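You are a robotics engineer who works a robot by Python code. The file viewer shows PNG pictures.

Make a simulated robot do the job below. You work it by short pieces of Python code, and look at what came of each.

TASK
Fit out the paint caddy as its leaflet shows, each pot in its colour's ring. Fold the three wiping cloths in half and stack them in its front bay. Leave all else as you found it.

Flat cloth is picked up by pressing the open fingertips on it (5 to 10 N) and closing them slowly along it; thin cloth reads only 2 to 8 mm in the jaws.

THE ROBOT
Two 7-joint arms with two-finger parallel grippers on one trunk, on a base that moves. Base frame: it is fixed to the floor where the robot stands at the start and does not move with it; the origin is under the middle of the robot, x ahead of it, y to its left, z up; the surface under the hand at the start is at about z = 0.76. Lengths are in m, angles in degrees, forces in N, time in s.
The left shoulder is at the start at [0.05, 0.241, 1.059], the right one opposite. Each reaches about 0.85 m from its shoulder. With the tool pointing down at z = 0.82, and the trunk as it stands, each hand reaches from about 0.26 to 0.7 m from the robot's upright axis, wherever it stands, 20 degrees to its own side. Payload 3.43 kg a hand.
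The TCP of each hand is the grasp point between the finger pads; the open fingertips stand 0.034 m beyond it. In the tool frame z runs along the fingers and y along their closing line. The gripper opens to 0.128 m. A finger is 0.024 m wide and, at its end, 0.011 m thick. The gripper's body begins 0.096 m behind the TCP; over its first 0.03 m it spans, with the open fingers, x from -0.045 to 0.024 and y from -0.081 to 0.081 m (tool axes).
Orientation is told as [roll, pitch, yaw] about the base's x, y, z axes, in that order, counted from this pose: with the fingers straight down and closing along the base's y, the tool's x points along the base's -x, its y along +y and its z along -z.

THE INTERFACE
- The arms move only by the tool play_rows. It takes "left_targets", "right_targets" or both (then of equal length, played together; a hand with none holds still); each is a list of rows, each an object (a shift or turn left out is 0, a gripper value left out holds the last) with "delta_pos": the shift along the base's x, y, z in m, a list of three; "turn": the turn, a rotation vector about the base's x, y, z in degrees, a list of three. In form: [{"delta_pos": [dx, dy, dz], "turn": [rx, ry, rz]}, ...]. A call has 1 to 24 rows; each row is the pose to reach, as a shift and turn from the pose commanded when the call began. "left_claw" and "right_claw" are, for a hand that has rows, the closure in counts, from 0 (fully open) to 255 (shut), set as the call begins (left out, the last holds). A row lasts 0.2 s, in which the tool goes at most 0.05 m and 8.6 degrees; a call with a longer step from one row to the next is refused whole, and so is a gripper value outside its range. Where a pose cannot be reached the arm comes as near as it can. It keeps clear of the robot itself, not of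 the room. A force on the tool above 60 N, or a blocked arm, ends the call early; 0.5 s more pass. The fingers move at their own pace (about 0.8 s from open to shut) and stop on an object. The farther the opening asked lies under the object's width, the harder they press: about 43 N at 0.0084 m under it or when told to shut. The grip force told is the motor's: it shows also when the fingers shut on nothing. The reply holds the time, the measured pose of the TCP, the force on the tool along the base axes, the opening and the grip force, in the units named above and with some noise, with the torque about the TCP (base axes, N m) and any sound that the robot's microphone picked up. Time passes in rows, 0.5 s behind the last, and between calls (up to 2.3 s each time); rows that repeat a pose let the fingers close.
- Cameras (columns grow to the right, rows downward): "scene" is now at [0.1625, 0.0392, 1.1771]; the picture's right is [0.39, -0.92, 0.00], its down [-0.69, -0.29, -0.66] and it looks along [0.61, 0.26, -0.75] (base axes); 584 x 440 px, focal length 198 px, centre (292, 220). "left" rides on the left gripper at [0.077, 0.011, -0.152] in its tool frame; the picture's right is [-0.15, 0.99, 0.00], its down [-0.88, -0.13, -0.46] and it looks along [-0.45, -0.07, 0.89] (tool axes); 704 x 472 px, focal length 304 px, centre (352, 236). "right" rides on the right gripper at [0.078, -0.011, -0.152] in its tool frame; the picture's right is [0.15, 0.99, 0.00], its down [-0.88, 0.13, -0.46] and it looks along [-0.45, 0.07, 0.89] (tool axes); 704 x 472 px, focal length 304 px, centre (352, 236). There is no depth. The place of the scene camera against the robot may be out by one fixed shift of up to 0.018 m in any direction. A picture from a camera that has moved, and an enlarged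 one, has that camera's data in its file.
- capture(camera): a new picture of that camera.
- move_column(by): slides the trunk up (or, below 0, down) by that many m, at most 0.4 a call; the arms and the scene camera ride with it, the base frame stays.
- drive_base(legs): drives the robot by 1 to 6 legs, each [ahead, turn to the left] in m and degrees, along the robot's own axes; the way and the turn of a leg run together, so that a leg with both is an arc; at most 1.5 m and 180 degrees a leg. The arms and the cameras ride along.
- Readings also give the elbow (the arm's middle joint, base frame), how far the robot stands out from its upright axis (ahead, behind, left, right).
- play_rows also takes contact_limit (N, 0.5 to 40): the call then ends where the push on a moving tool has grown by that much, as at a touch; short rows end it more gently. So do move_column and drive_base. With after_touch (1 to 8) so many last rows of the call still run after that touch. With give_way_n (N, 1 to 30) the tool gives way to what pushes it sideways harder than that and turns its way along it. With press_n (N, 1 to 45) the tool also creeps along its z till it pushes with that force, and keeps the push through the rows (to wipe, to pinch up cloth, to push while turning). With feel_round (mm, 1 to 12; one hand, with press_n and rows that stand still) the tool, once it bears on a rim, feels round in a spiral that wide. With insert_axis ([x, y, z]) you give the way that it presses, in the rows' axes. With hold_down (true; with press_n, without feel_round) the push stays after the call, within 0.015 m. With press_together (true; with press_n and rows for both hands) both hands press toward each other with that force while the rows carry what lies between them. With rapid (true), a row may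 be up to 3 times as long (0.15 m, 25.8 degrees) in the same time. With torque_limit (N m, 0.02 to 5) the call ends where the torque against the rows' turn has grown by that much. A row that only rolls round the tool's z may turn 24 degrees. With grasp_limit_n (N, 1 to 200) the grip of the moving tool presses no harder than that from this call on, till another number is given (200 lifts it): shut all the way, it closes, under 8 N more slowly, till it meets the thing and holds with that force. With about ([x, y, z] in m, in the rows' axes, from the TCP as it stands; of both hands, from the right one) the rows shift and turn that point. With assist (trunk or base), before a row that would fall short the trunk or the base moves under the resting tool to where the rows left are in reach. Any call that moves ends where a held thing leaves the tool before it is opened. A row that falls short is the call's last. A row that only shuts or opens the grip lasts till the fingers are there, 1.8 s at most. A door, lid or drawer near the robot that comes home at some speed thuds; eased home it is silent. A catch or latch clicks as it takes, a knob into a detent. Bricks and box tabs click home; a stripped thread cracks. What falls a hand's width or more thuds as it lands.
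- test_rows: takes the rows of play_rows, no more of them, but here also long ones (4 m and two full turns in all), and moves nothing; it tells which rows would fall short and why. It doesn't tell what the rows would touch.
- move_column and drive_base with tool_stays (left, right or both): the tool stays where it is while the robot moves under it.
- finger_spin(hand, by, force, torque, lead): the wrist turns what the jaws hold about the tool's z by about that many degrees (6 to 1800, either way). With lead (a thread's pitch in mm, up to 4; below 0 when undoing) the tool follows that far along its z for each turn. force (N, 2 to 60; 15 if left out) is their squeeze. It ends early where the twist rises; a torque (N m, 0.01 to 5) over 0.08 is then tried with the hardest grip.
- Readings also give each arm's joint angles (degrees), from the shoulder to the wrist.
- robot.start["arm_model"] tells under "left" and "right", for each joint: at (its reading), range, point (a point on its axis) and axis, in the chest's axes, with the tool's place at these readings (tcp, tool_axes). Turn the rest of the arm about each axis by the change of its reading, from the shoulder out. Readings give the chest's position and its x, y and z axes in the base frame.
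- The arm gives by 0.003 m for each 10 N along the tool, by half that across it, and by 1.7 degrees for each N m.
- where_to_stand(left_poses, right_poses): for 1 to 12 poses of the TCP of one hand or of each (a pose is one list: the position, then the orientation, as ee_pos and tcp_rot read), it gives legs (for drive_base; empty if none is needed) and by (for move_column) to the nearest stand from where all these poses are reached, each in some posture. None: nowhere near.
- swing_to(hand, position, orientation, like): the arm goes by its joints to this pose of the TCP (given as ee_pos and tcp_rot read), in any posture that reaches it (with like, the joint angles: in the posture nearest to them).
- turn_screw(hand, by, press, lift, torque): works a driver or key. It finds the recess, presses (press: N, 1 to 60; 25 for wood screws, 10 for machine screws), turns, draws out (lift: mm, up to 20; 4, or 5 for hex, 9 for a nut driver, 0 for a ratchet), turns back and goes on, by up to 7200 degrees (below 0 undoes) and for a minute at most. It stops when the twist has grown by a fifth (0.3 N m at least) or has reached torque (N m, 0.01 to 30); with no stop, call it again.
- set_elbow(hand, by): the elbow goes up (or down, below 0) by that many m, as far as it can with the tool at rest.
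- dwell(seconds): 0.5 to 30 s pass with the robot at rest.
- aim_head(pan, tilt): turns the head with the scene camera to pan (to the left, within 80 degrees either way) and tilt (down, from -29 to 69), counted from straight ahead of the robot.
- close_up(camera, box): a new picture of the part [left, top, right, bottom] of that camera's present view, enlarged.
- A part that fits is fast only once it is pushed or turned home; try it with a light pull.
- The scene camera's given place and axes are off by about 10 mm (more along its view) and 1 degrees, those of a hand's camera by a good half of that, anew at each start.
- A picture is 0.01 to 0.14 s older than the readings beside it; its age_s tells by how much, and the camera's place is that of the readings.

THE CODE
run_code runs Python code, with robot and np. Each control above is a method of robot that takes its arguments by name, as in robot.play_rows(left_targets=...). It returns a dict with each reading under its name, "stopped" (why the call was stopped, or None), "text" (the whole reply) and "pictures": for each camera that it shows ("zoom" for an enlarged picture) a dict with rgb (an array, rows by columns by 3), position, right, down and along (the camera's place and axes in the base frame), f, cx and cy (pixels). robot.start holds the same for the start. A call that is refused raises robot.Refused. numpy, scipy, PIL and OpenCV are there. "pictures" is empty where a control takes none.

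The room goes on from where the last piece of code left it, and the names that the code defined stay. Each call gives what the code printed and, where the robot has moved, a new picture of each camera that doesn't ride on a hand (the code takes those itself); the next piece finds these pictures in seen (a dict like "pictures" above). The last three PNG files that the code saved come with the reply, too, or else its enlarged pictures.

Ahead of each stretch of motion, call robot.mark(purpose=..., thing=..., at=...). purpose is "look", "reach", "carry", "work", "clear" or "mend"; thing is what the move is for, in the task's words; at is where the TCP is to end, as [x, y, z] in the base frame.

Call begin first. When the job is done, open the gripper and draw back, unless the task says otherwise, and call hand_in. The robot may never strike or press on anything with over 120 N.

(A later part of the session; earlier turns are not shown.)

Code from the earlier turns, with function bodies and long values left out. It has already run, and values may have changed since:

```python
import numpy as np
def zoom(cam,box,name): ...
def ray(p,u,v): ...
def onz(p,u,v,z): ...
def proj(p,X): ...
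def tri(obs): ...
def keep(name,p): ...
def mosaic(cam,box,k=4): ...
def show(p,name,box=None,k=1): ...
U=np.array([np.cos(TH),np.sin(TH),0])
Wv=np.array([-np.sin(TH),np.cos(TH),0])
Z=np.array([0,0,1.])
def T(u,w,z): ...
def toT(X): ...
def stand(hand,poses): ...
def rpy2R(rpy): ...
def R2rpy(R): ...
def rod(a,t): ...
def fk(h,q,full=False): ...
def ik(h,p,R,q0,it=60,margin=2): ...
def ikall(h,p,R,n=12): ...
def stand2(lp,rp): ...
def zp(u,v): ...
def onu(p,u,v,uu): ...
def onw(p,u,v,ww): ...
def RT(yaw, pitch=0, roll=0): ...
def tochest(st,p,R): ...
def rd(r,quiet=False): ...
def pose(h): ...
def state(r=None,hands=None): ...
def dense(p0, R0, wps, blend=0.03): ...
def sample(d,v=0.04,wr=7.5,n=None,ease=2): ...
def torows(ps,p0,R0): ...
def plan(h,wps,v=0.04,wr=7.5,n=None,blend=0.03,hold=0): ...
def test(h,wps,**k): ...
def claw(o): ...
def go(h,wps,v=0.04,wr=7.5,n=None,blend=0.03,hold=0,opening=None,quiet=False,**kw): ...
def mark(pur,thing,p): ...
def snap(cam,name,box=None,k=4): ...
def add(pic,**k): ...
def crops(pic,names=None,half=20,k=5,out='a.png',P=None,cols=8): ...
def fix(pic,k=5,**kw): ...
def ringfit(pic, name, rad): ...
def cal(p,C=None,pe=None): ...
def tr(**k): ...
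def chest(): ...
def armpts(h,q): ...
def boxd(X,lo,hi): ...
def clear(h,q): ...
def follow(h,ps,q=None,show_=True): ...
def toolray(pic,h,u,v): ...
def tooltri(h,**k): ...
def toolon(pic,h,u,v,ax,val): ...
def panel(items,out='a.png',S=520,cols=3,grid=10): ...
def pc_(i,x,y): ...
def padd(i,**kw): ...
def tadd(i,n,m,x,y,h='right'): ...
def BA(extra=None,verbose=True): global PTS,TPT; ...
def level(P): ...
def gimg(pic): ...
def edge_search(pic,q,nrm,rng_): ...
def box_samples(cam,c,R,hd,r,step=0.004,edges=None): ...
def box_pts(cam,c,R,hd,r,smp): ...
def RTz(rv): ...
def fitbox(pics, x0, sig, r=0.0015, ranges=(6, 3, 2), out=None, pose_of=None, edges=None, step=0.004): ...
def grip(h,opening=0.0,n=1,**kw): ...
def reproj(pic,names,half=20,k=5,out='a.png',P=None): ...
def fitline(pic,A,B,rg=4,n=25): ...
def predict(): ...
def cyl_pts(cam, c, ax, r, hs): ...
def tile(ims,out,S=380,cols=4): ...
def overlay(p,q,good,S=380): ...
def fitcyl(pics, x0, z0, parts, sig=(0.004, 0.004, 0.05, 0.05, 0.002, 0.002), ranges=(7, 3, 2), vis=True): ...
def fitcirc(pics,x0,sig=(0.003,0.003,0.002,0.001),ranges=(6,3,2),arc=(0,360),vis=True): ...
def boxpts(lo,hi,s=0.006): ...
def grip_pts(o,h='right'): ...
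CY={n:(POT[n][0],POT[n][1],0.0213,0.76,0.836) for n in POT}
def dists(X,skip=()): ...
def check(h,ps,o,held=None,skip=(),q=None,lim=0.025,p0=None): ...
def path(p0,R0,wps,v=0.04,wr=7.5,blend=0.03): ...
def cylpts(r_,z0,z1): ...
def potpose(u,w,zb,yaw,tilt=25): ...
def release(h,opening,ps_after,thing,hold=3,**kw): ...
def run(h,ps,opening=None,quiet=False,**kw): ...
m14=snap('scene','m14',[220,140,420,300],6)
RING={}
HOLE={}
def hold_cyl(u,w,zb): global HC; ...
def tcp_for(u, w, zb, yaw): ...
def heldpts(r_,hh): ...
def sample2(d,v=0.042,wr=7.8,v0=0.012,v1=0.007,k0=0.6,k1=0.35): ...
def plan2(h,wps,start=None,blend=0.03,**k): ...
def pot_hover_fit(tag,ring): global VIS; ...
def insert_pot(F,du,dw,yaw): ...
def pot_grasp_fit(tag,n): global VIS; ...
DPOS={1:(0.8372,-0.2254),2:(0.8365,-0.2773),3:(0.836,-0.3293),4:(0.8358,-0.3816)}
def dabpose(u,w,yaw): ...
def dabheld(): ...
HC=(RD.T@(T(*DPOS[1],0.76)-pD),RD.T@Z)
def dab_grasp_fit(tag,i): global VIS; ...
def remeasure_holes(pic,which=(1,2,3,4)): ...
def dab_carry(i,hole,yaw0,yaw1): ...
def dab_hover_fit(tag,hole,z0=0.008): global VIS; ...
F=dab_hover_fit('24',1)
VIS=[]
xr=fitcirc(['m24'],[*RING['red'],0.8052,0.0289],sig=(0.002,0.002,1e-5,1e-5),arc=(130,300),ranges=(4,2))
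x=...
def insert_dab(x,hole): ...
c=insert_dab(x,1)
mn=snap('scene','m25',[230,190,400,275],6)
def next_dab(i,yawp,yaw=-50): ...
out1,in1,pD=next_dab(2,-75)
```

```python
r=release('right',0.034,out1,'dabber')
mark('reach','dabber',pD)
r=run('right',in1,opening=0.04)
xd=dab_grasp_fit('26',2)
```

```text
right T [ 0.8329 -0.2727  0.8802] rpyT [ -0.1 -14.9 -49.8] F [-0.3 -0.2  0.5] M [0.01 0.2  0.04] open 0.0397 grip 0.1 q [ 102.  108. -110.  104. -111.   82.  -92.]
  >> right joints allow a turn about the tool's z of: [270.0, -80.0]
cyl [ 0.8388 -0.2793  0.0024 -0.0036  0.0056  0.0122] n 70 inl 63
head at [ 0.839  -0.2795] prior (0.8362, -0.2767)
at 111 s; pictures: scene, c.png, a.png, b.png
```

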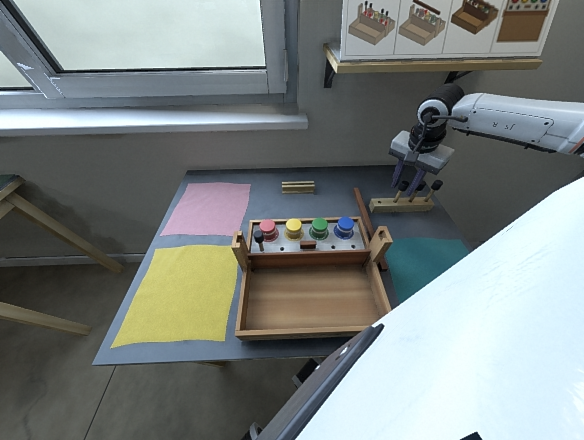

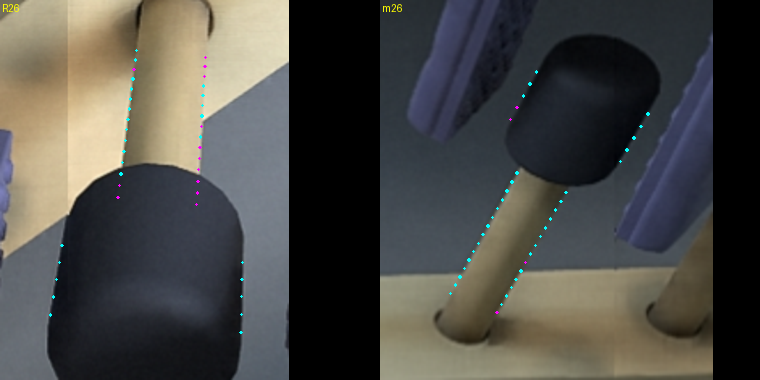

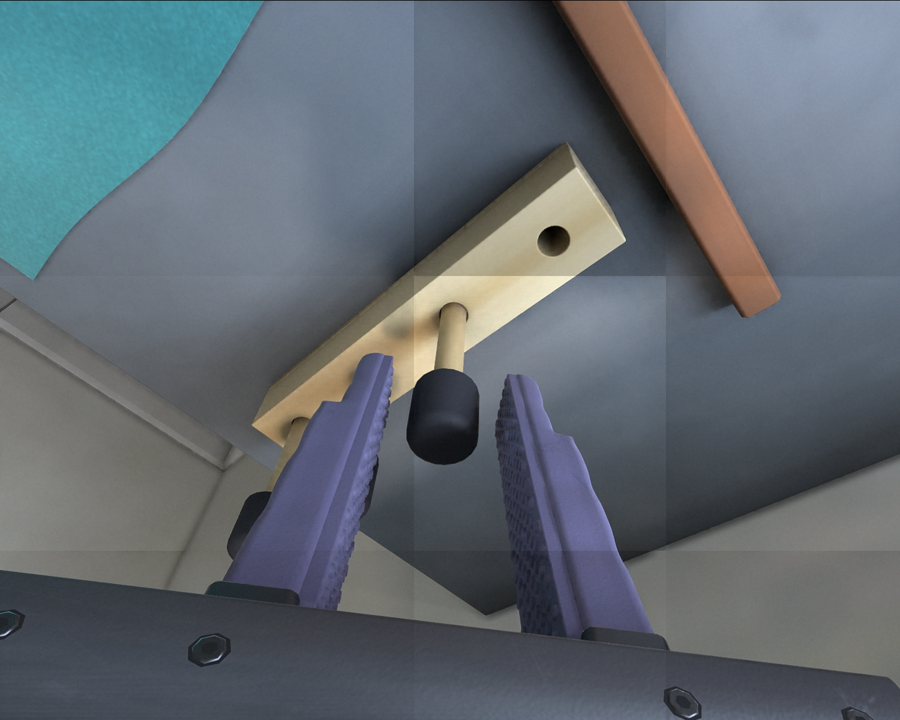

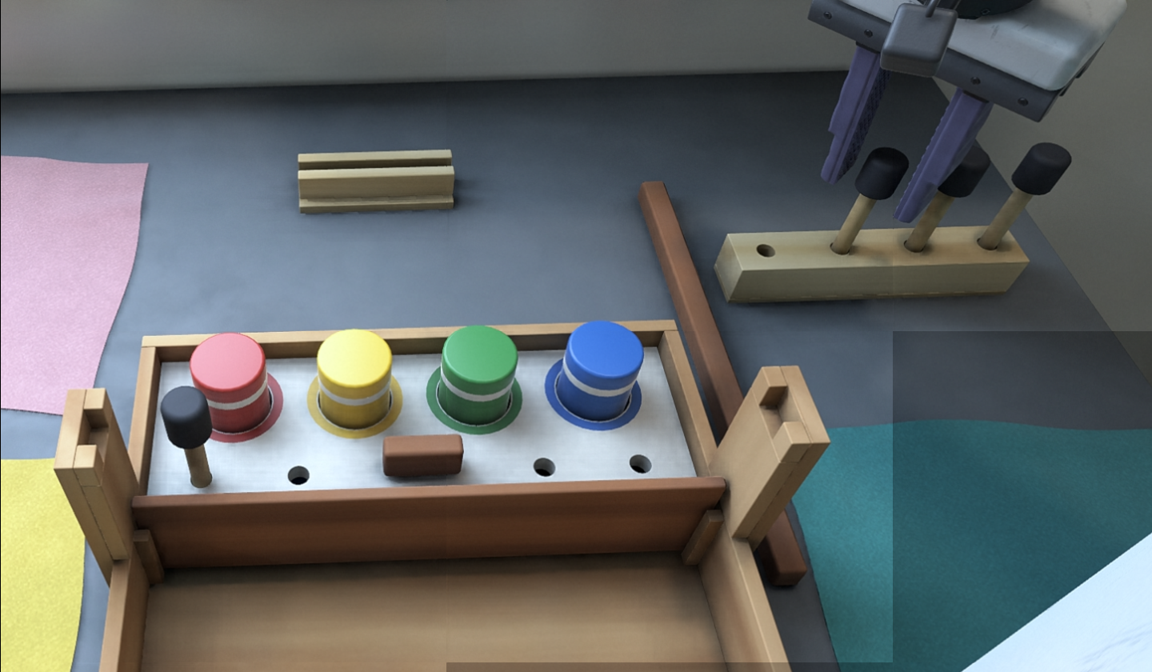

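```python
def dab_take(i,hole,yaw1,along=0.0005):
    r=grip('right',0.0)
    p_,R_=pose('right');hd=toT(R_[:,2])[:2];hd/=np.linalg.norm(hd);yaw0=np.degrees(np.arctan2(hd[1],hd[0]))
    hold_cyl(*(np.array(DPOS[i])+along*hd),0.76);del CY['d%d'%i]
    DPOS[i]=tuple(toT(p_+R_@HC[0])[:2])
    ps=plan2('right',dab_carry(i,hole,yaw0,yaw1),v0=0.008,k0=0.3)
    q=check('right',ps,0.024,held=dabheld(),lim=0.024)
    return ps
ps=dab_take(2,2,-65)
```

```text
right T [ 0.8328 -0.2727  0.8812] rpyT [ -0.1 -14.9 -49.8] F [-0.3 -0.3 -0.2] M [ 0.07  0.07 -0.08] open 0.0226 grip 17.2 q [ 102.  108. -110.  104. -111.   82.  -92.]
  >> right joints allow a turn about the tool's z of: [270.0, -80.0]
19 rows; end q [  98.   46. -102.  117.  -89.   97.   -5.] j7 -94.0 -5.0 near: {'finger-d3': (0.015, 0), 'held-stand': (0.0, 0), 'body-shelf': (0.023, 3), 'held-blue': (0.017, 9), 'held-green': (0.018, 11), 'held-yellow': (0.023, 13), 'held-div': (0.023, 18), 'held-plate': (0.003, 18)}
at 113 s; pictures: scene
```

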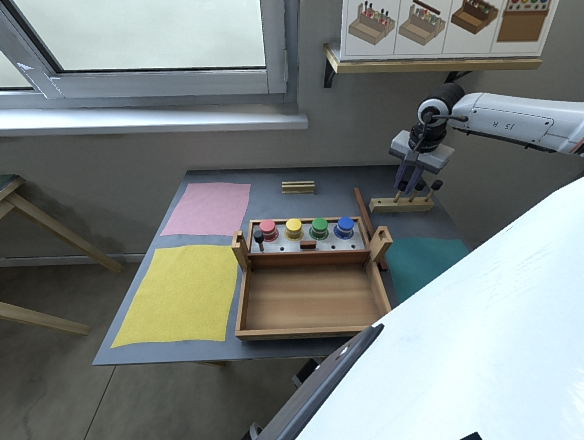

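```python
def dab_hover_fit(tag,hole):
    global VIS
    Rn=snap('right','R'+tag,[220,60,480,300],5);mn=snap('scene','m'+tag,[230,190,400,275],6);VIS=[]
    p_,R_=pose('right');c=toT(p_+R_@HC[0]);a=toT(R_@HC[1]);print('predicted foot',c,'axis',a)
    x=fitcyl(['R'+tag,'m'+tag],[c[0],c[1],a[0],a[1],0.0055,0.0118],c[2],[(0.009,0.075),(0.092,0.106)],sig=(0.003,0.003,0.02,0.02,0.0002,0.0002),ranges=(12,6,3,2))
    hs=[fitcirc([p],[*HOLE[hole],0.8052,0.006],sig=(0.001,0.001,1e-5,0.0001),ranges=(6,3,2)) for p in('R'+tag,'m'+tag)]
    print('foot-hole',(x[:2]-HOLE[hole]).round(4),'hole seen',[(h[:2]-HOLE[hole]).round(4) for h in hs])
    tile(VIS,'c.png');show(Rn,'a.png',k=0.6);show(mn,'b.png')
    return x
mark('carry','dabber',tcp_for(*HOLE[2],0.764,-65)[0])
r=run('right',ps)
x=dab_hover_fit('27',2)
```

```text
right T [0.6616 0.1078 0.9302] rpyT [  0.  -14.9 -64.9] F [-0.6 -0.9  0.5] M [ 0.18  0.1  -0.11] open 0.0226 grip 17.0 q [  97.   46. -101.  117.  -90.   97.   -5.]
  >> right joints allow a turn about the tool's z of: [170.0, -160.0]
predicted foot [0.664  0.1026 0.809 ] axis [-0.0015 -0.0007  1.    ]
cyl [ 0.6641  0.1026  0.003  -0.0003  0.0055  0.0117] n 103 inl 91
circ [0.6641 0.1023 0.8052 0.0062] n 34 inl 33
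circ [0.664  0.1024 0.8052 0.0061] n 36 inl 36
foot-hole [0.0002 0.0001] hole seen [array([ 0.0002, -0.0002]), array([ 0.0001, -0.    ])]
at 117 s; pictures: scene, c.png, a.png, b.png
```

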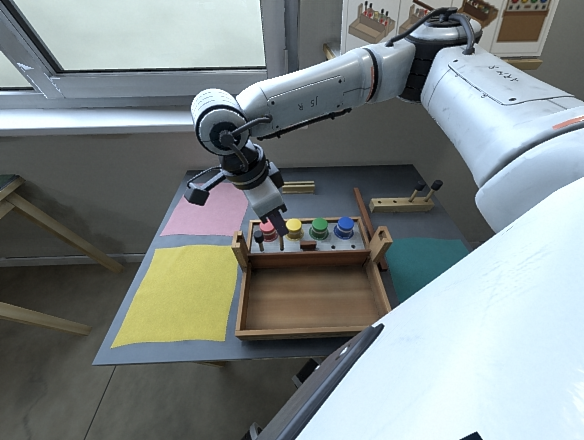

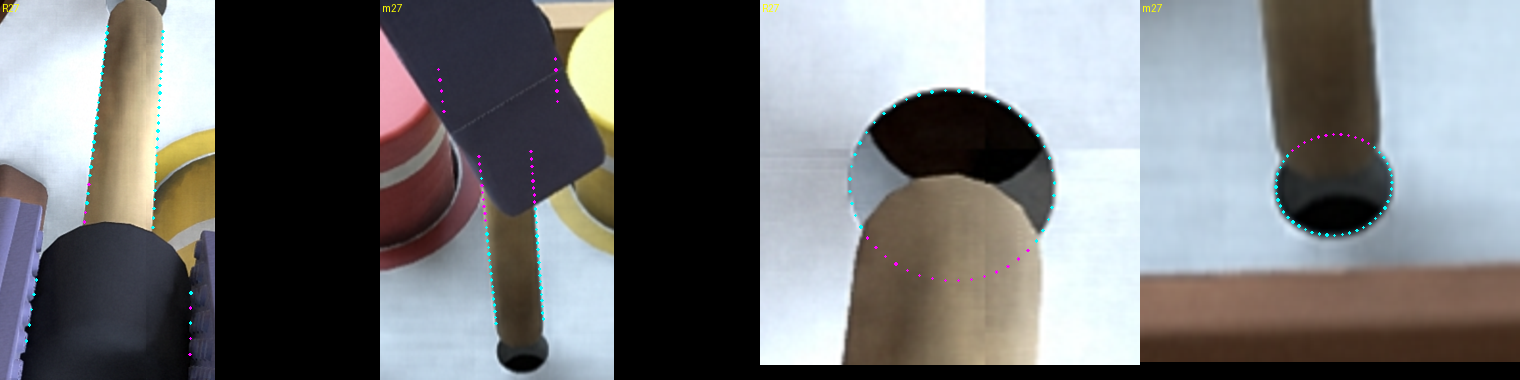

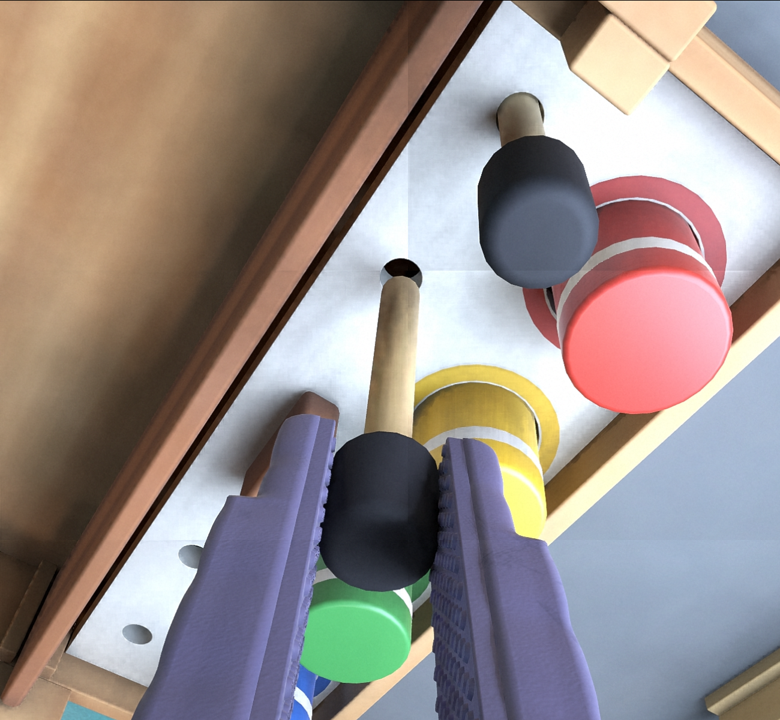

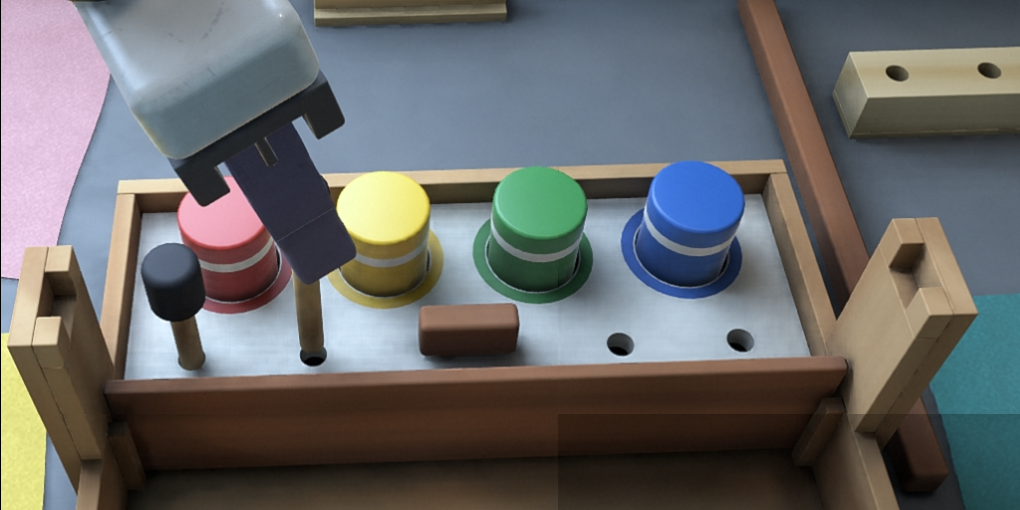

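```python
c=insert_dab(x,2)
if c[2]<0.7665:
    CY['p2']=(*HOLE[2],0.012,0.768,0.881)
    out1,in1,pD=next_dab(3,-65)
```

```text
STOPPED: stopped in row 10 (right hand): the force on the tool changed by as much as was asked; the commanded pose now lies on the row's line, as far along as the tool got
right T [0.6617 0.1075 0.8852] rpyT [  0.  -14.9 -64.9] F [1.9 0.4 0.2] M [-0.06  0.16  0.05] open 0.0226 grip 17.0 q [  92.   46. -104.  116.  -95.   93.   -4.]
  >> right joints allow a turn about the tool's z of: [170.0, -160.0] | stopped in row 10 (right hand): the force on the tool changed by as much as was asked; the commanded pose now lies on the row's line, as far along as the tool got
model foot [0.6641 0.1023 0.764 ]
3 rows; end q [  97.   46. -100.  117.  -89.   98.   -6.] j7 -6.0 -5.0 near: {'finger-div': (0.024, 0), 'finger-red': (0.024, 0), 'finger-p1': (0.024, 0), 'finger-p2': (0.004, 0)}
15 rows; end q [ 101.  113. -108.  100. -110.   80. -100.] j7 -101.0 -9.0 near: {'finger-d3': (0.008, 12), 'finger-d4': (0.013, 14)}
at 120 s; pictures: scene
```

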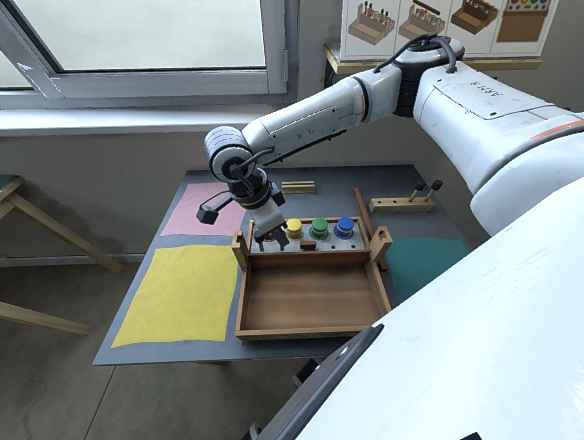

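```python
r=release('right',0.034,out1,'dabber')
mark('reach','dabber',pD)
r=run('right',in1,opening=0.04)
xd=dab_grasp_fit('28',3)
```

```text
right T [ 0.8327 -0.3251  0.8811] rpyT [ -0.1 -15.4 -50.1] F [ 1.7  0.7 -0.8] M [-0.17  0.09  0.11] open 0.0397 grip 0.2 q [ 100.  113. -107.  100. -110.   80. -100.]
  >> right joints allow a turn about the tool's z of: [300.0, -70.0]
cyl [ 0.8375 -0.3304  0.0061 -0.0106  0.0056  0.0122] n 69 inl 41
head at [ 0.8379 -0.3311] prior (0.8357, -0.3288)
at 125 s; pictures: scene, c.png, a.png, b.png
```

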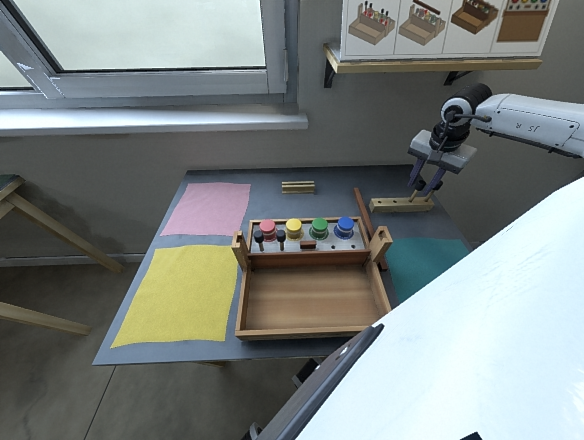

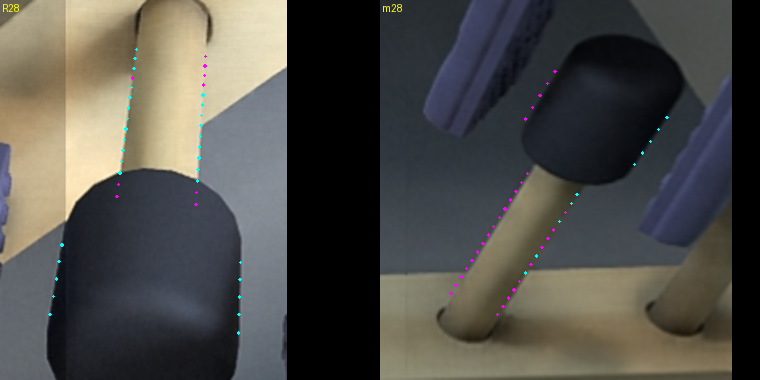

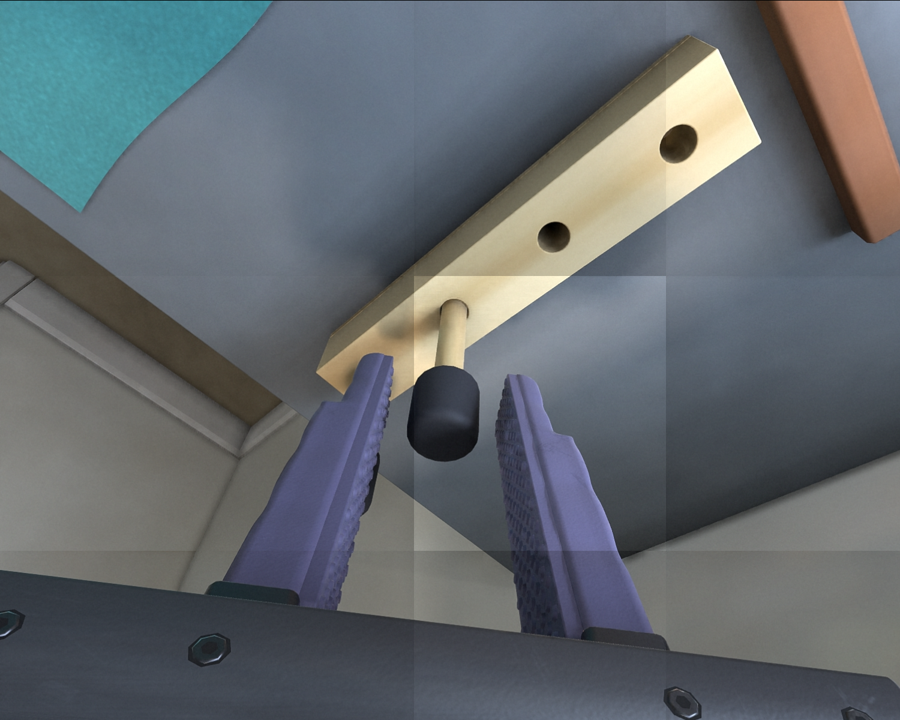

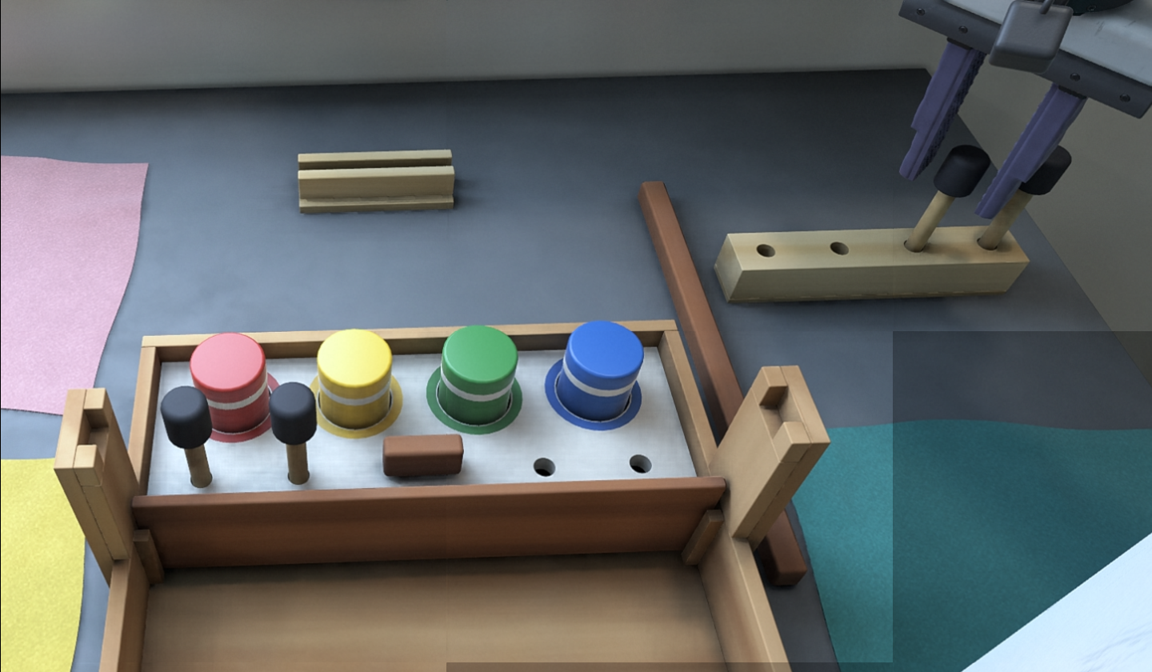

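```python
ps=dab_take(3,3,-70,along=0.0003)
```

```text
right T [ 0.8327 -0.3249  0.8809] rpyT [ -0.1 -15.4 -50.1] F [ 1.7  1.2 -0.9] M [-0.29  0.11  0.03] open 0.0226 grip 20.9 q [ 100.  113. -107.  100. -110.   80. -100.]
  >> right joints allow a turn about the tool's z of: [300.0, -70.0]
17 rows; end q [  97.   75. -101.  136.  -94.  101.  -10.] j7 -102.0 -10.0 near: {'finger-d4': (0.015, 0), 'held-stand': (0.0, 0), 'held-blue': (0.017, 10), 'held-div': (0.022, 14), 'held-plate': (0.003, 16)}
at 127 s; pictures: scene
```

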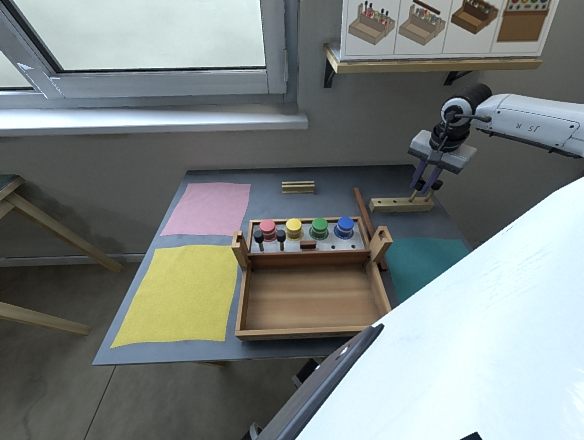

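```python
mark('carry','dabber',tcp_for(*HOLE[3],0.764,-70)[0])
r=run('right',ps)
x=dab_hover_fit('29',3)
```

```text
right T [ 0.6614 -0.0332  0.9295] rpyT [  0.1 -15.4 -70.1] F [ 0.   0.7 -1.7] M [-0.21 -0.01  0.14] open 0.0226 grip 20.8 q [ 95.  75. -99. 136. -95. 101. -10.]
  >> right joints allow a turn about the tool's z of: [180.0, -160.0]
predicted foot [ 0.6633 -0.0381  0.8086] axis [-0.0032 -0.0011  1.    ]
cyl [ 0.6635 -0.0385 -0.0053  0.0063  0.0055  0.0118] n 102 inl 87
circ [ 0.6628 -0.0379  0.8052  0.0062] n 35 inl 34
circ [ 0.6628 -0.0379  0.8052  0.006 ] n 37 inl 37
foot-hole [ 0.0006 -0.0006] hole seen [array([-0.0001,  0.    ]), array([-0.0001, -0.    ])]
at 131 s; pictures: scene, c.png, a.png, b.png
```

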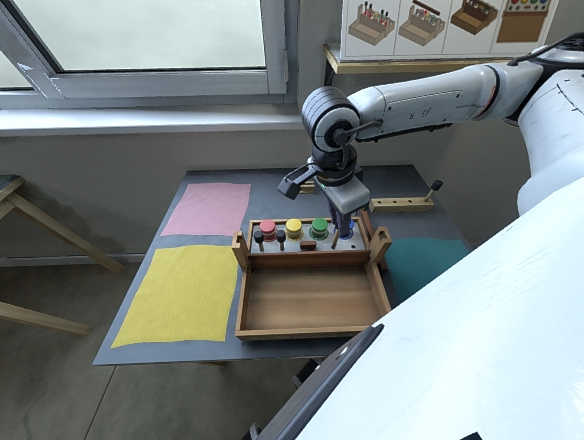

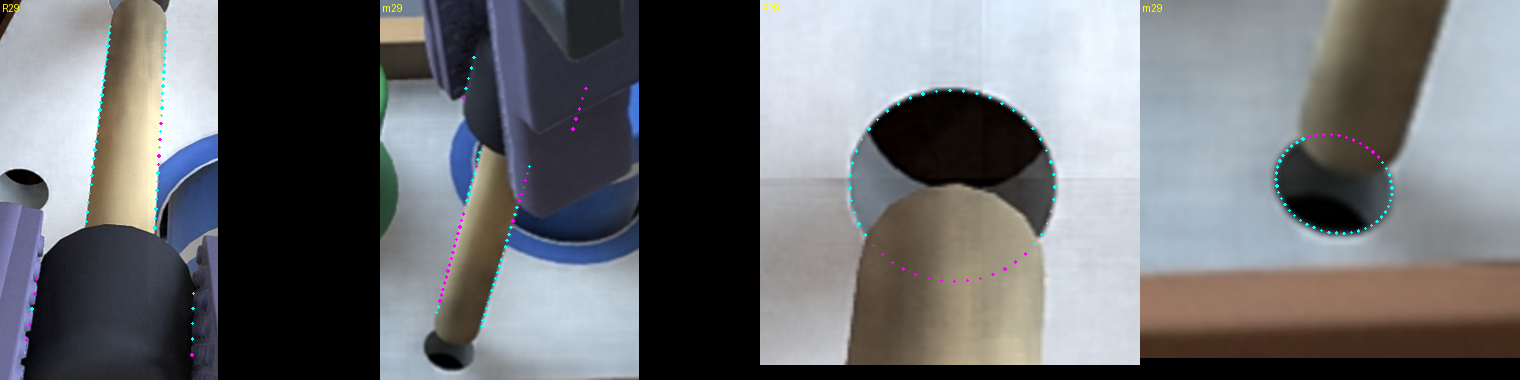

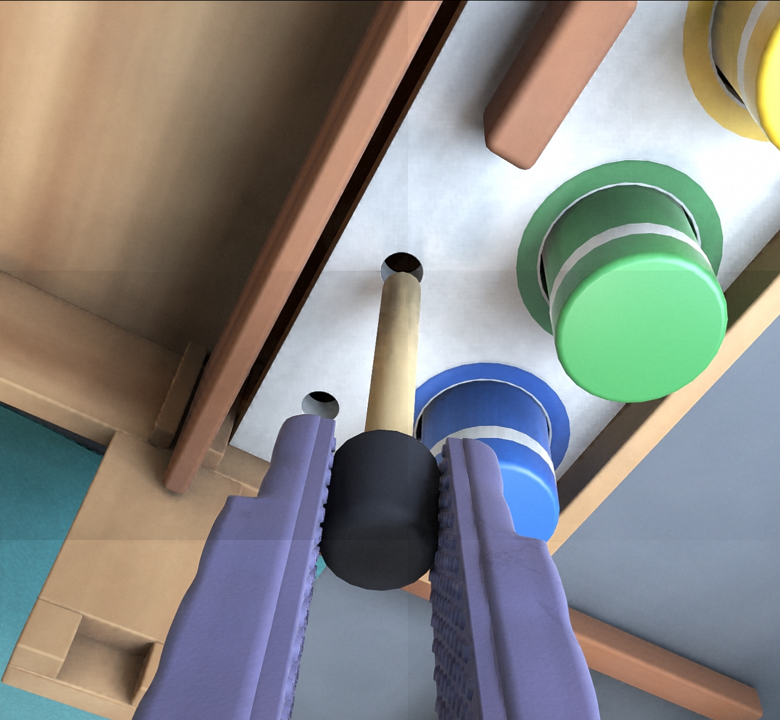

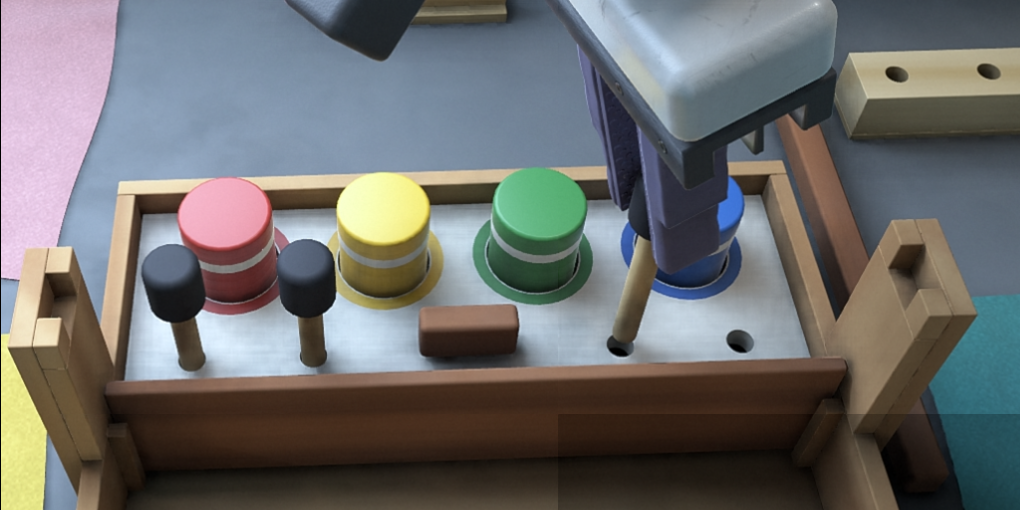

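```python
c=insert_dab(x,3)
if c[2]<0.7665:
    CY['p3']=(*HOLE[3],0.012,0.768,0.881)
    out1,in1,pD=next_dab(4,-70)
```

```text
STOPPED: stopped in row 10 (right hand): the force on the tool changed by as much as was asked; the commanded pose now lies on the row's line, as far along as the tool got
right T [ 0.661  -0.0322  0.885 ] rpyT [  0.2 -15.3 -70.1] F [0.3 0.9 2. ] M [-0.08 -0.12  0.1 ] open 0.0226 grip 20.8 q [  89.   74. -103.  135. -103.   96.   -9.]
  >> right joints allow a turn about the tool's z of: [180.0, -160.0] | stopped in row 10 (right hand): the force on the tool changed by as much as was asked; the commanded pose now lies on the row's line, as far along as the tool got
model foot [ 0.663  -0.0367  0.7641]
3 rows; end q [ 95.  75. -97. 136. -94. 102. -10.] j7 -10.0 -9.0 near: {'finger-div': (0.023, 0), 'finger-green': (0.022, 0), 'finger-p3': (0.004, 0)}
13 rows; end q [  96.  116. -104.   93. -108.   76. -109.] j7 -109.0 -17.0 near: {'finger-p3': (0.024, 0), 'finger-rpost': (0.017, 1), 'finger-d4': (0.008, 10)}
at 134 s; pictures: scene
```

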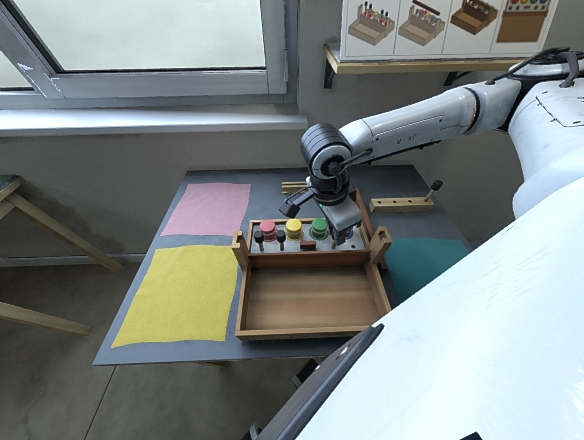

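```python
pD,RD=dabpose(*DPOS[4],-50)
in1=plan2('right',[(T(0.745,-0.15,0.945),RT(-60,15),0.06),(pD+Z*0.042-U*0.008+Wv*0.008,RD,0.025),(pD,RD)],start=out1[-1],v0=0.02)
q=check('right',in1,0.04,lim=0.035)
r=release('right',0.034,out1,'dabber')
mark('reach','dabber',pD)
r=run('right',in1,opening=0.04)
xd=dab_grasp_fit('30',4)
```

```text
13 rows; end q [  97.  116. -105.   93. -108.   76. -109.] j7 -109.0 -18.0 near: {'finger-p3': (0.024, 0), 'finger-rpost': (0.03, 1), 'finger-d4': (0.008, 10)}
right T [ 0.832  -0.3774  0.8811] rpyT [ -0.  -15.1 -49.8] F [ 1.  -0.3  2.2] M [ 0.12  0.06 -0.09] open 0.0407 grip 0.1 q [  96.  116. -104.   94. -108.   76. -109.]
  >> right joints allow a turn about the tool's z of: [310.0, -60.0]
cyl [ 0.8358 -0.3807  0.0019 -0.005   0.0055  0.012 ] n 72 inl 35
head at [ 0.8359 -0.381 ] prior (0.8353, -0.381)
at 139 s; pictures: scene, c.png, a.png, b.png
```

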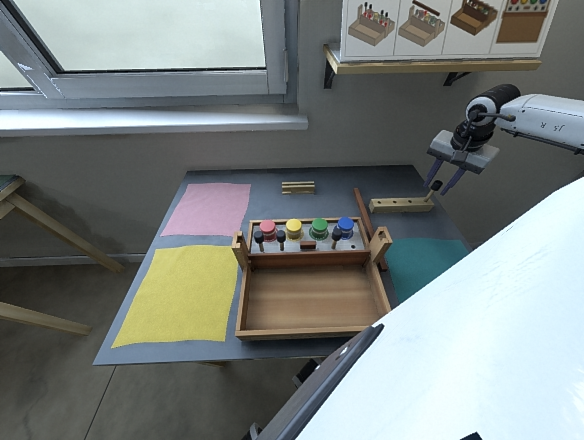

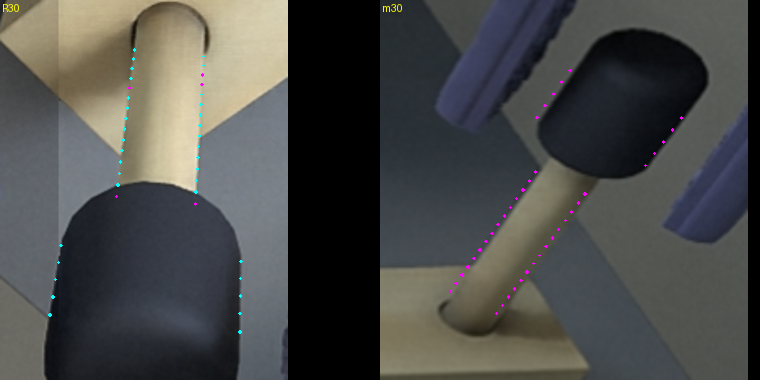

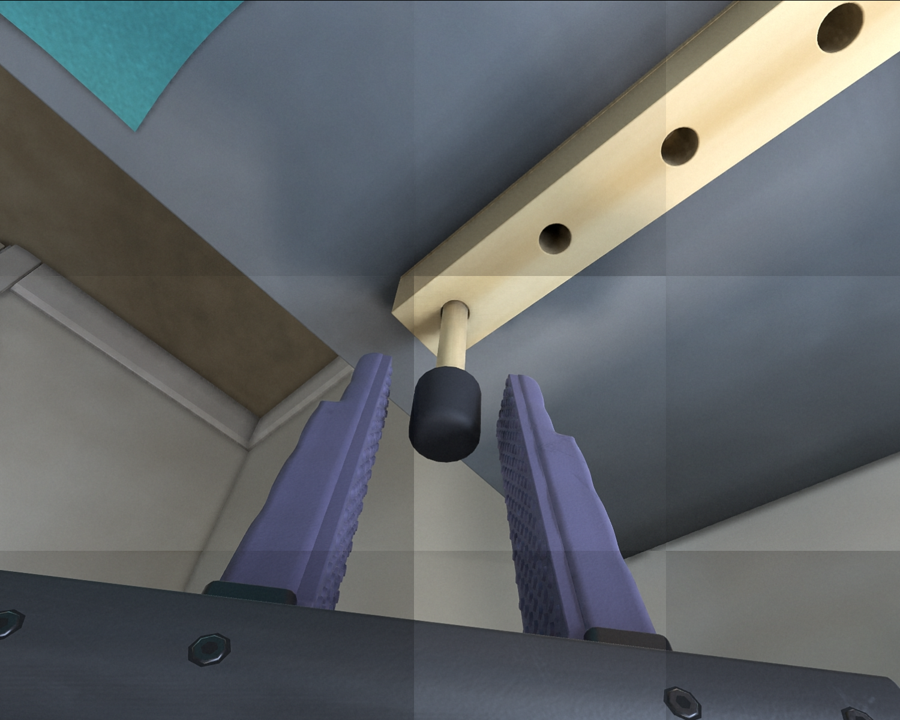

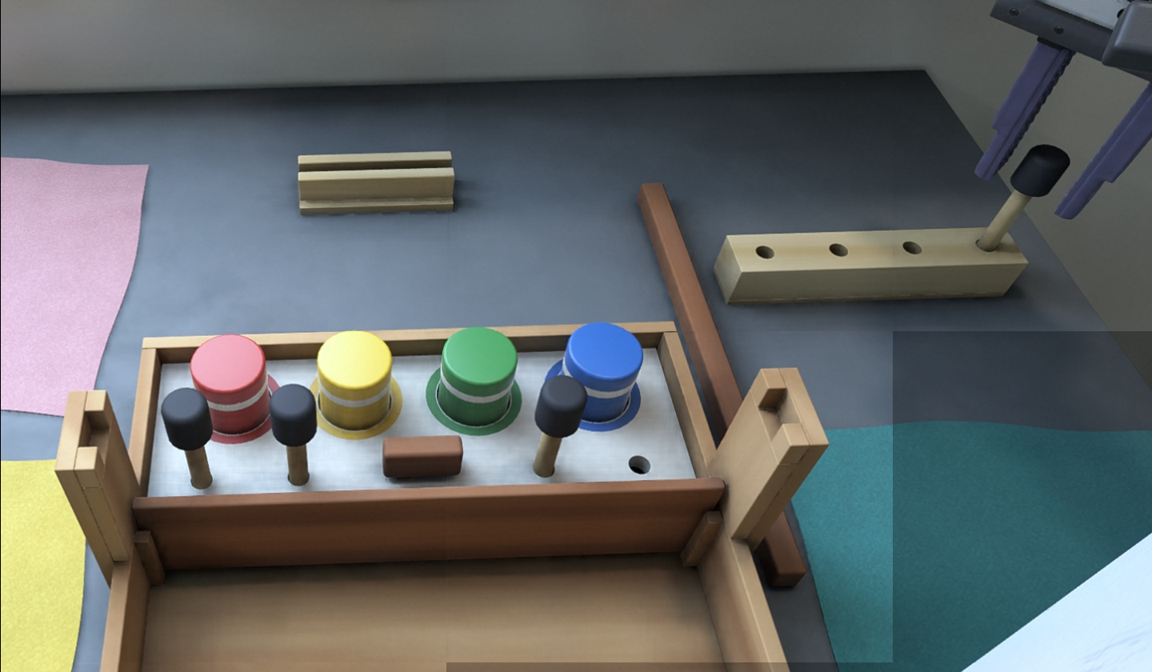

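```python
ps=dab_take(4,4,-78,along=0.0)
q=check('right',[tcp_for(*HOLE[4],0.764,-78)],0.034,q=q)
p0,R0_=pose('right');print(robot.test_rows(right_targets=torows(ps,p0,R0_))['text'])
```

```text
right T [ 0.832  -0.3774  0.8811] rpyT [ -0.  -15.1 -49.8] F [ 0.6 -0.7  2. ] M [0.12 0.01 0.03] open 0.0226 grip 16.8 q [  96.  116. -104.   94. -108.   76. -109.]
  >> right joints allow a turn about the tool's z of: [310.0, -60.0]
17 rows; end q [ 92.  89. -96. 139. -96. 102. -12.] j7 -111.0 -12.0 near: {'held-stand': (0.0, 0), 'held-blue': (0.018, 11), 'held-div': (0.022, 14), 'finger-rpost': (0.011, 15), 'held-rpost': (0.021, 16), 'held-plate': (0.003, 16)}
1 rows; end q [  98.   87. -113.  137. -104.   95.  -11.] j7 -11.0 -11.0 near: {'finger-rpost': (0.01, 0), 'finger-div': (0.009, 0), 'finger-blue': (0.007, 0)}
every row is in reach
at 140 s; pictures: scene
```

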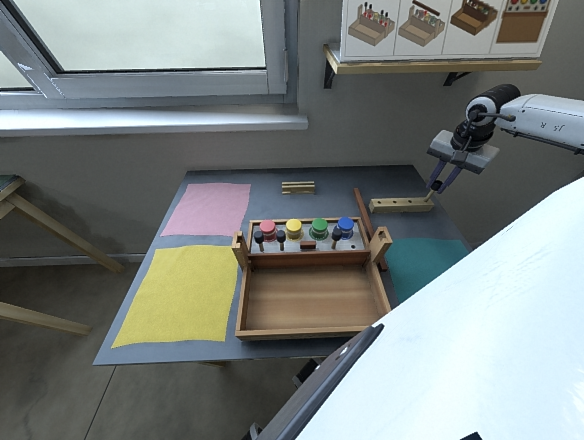

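```python
mark('carry','dabber',tcp_for(*HOLE[4],0.764,-78)[0])
r=run('right',ps)
x=dab_hover_fit('31',4)
```

```text
right T [ 0.6622 -0.0878  0.9295] rpyT [ -0.4 -15.4 -78. ] F [-0.1  0.4  0.3] M [-0.05 -0.23  0.06] open 0.0226 grip 17.2 q [ 86.  88. -89. 138. -96. 103. -12.]
  >> right joints allow a turn about the tool's z of: [180.0, -160.0]
predicted foot [ 0.6625 -0.0934  0.8084] axis [0.0055 0.0065 1.    ]
cyl [ 0.663  -0.094   0.0014  0.0096  0.0055  0.0118] n 110 inl 102
circ [ 0.6628 -0.093   0.8052  0.0062] n 34 inl 33
circ [ 0.6627 -0.0928  0.8052  0.006 ] n 38 inl 37
foot-hole [ 0.0005 -0.001 ] hole seen [array([ 0.0003, -0.    ]), array([0.0002, 0.0002])]
at 144 s; pictures: scene, c.png, a.png, b.png
```

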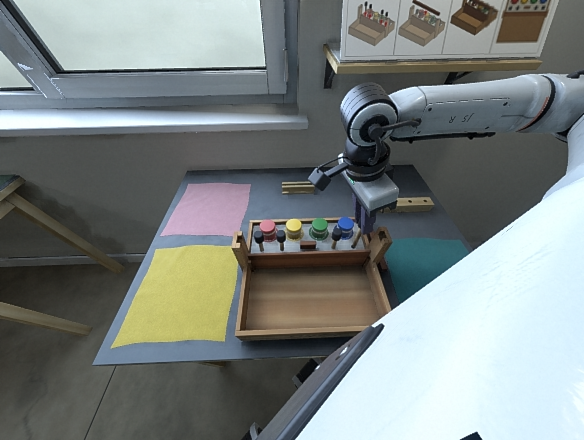

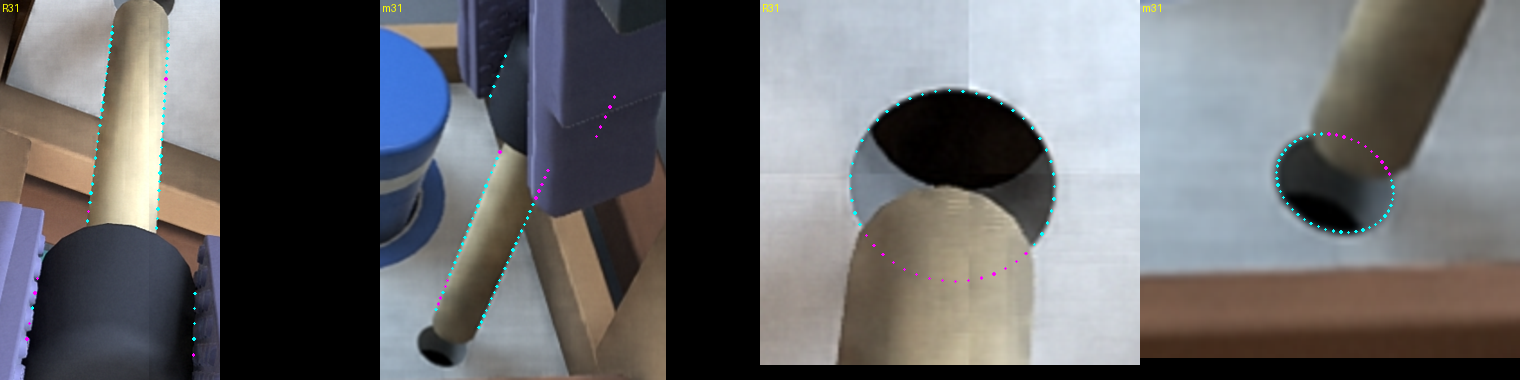

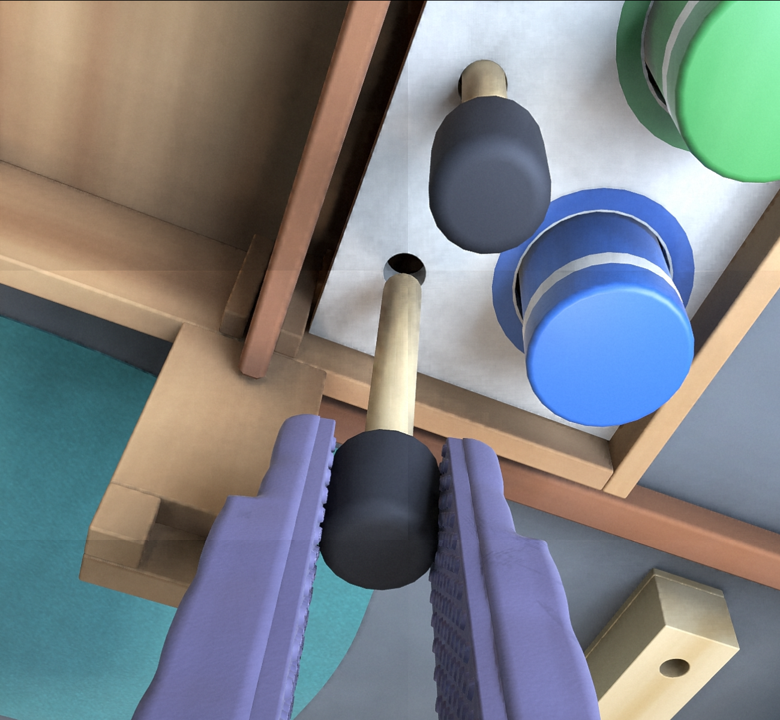

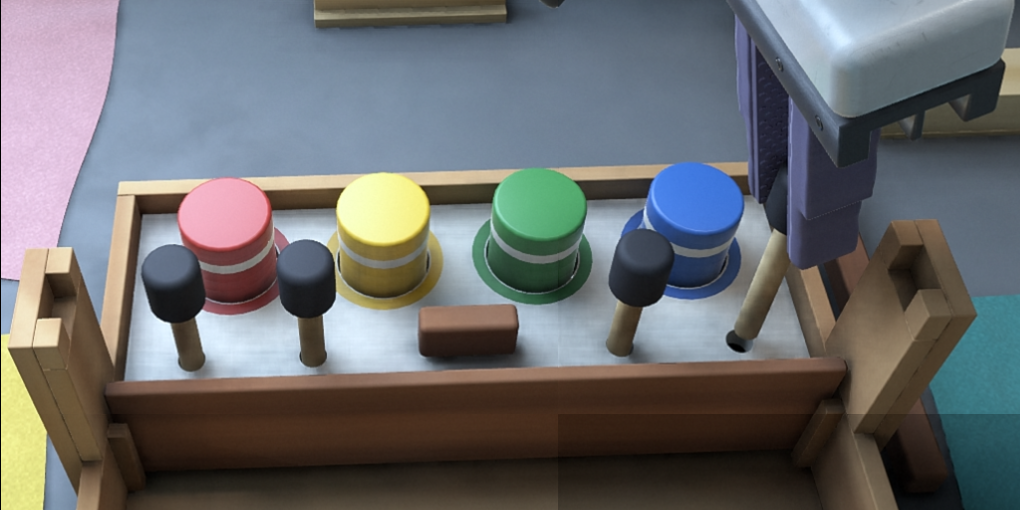

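```python
HOLE[4]=HOLE[4]+[0.0002,0.0]
c=insert_dab(x,4)
CY['p4']=(*HOLE[4],0.012,0.768,0.881)
print(toT(onz(cal(m14),985,788,0.76)),toT(onz(cal(m14),817,285,0.776)),toT(onz(cal(m14),992,770,0.776)))
BR=fitbox(['m14','m3','R3','R26'],[0.772,-0.175,0.768,0,0,-0.4,0.329,0.016,0.016],[0.004,0.004,0.001,0.1,0.1,1,0.004,0.002,0.002],r=0.0015,ranges=(10,5,3,2),out='a.png',step=0.002)
panel([('m14',112,590,52),('R22',1370,660,190),('m14',982,565,52),('R15',140,560,160)],S=700,cols=2,out='b.png')
```

```text
STOPPED: stopped in row 10 (right hand): the force on the tool changed by as much as was asked; the commanded pose now lies on the row's line, as far along as the tool got
right T [ 0.6617 -0.0872  0.8852] rpyT [ -0.2 -14.9 -78. ] F [-0.5 -0.4  2.8] M [ 0.16 -0.09  0.06] open 0.0226 grip 16.5 q [  79.   87.  -94.  137. -104.   95.  -11.]
  >> right joints allow a turn about the tool's z of: [180.0, -160.0] | stopped in row 10 (right hand): the force on the tool changed by as much as was asked; the commanded pose now lies on the row's line, as far along as the tool got
model foot [ 0.6622 -0.0916  0.7641]
[ 0.6062 -0.1746  0.76  ] [ 0.9317 -0.1744  0.776 ] [ 0.6075 -0.1725  0.776 ]
fit [ 0.7698 -0.1745  0.7727 -0.0039 -0.1149 -0.1964  0.3276  0.0142  0.0063] n 210 med 0.27
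at 147 s; pictures: scene, a.png, b.png
```

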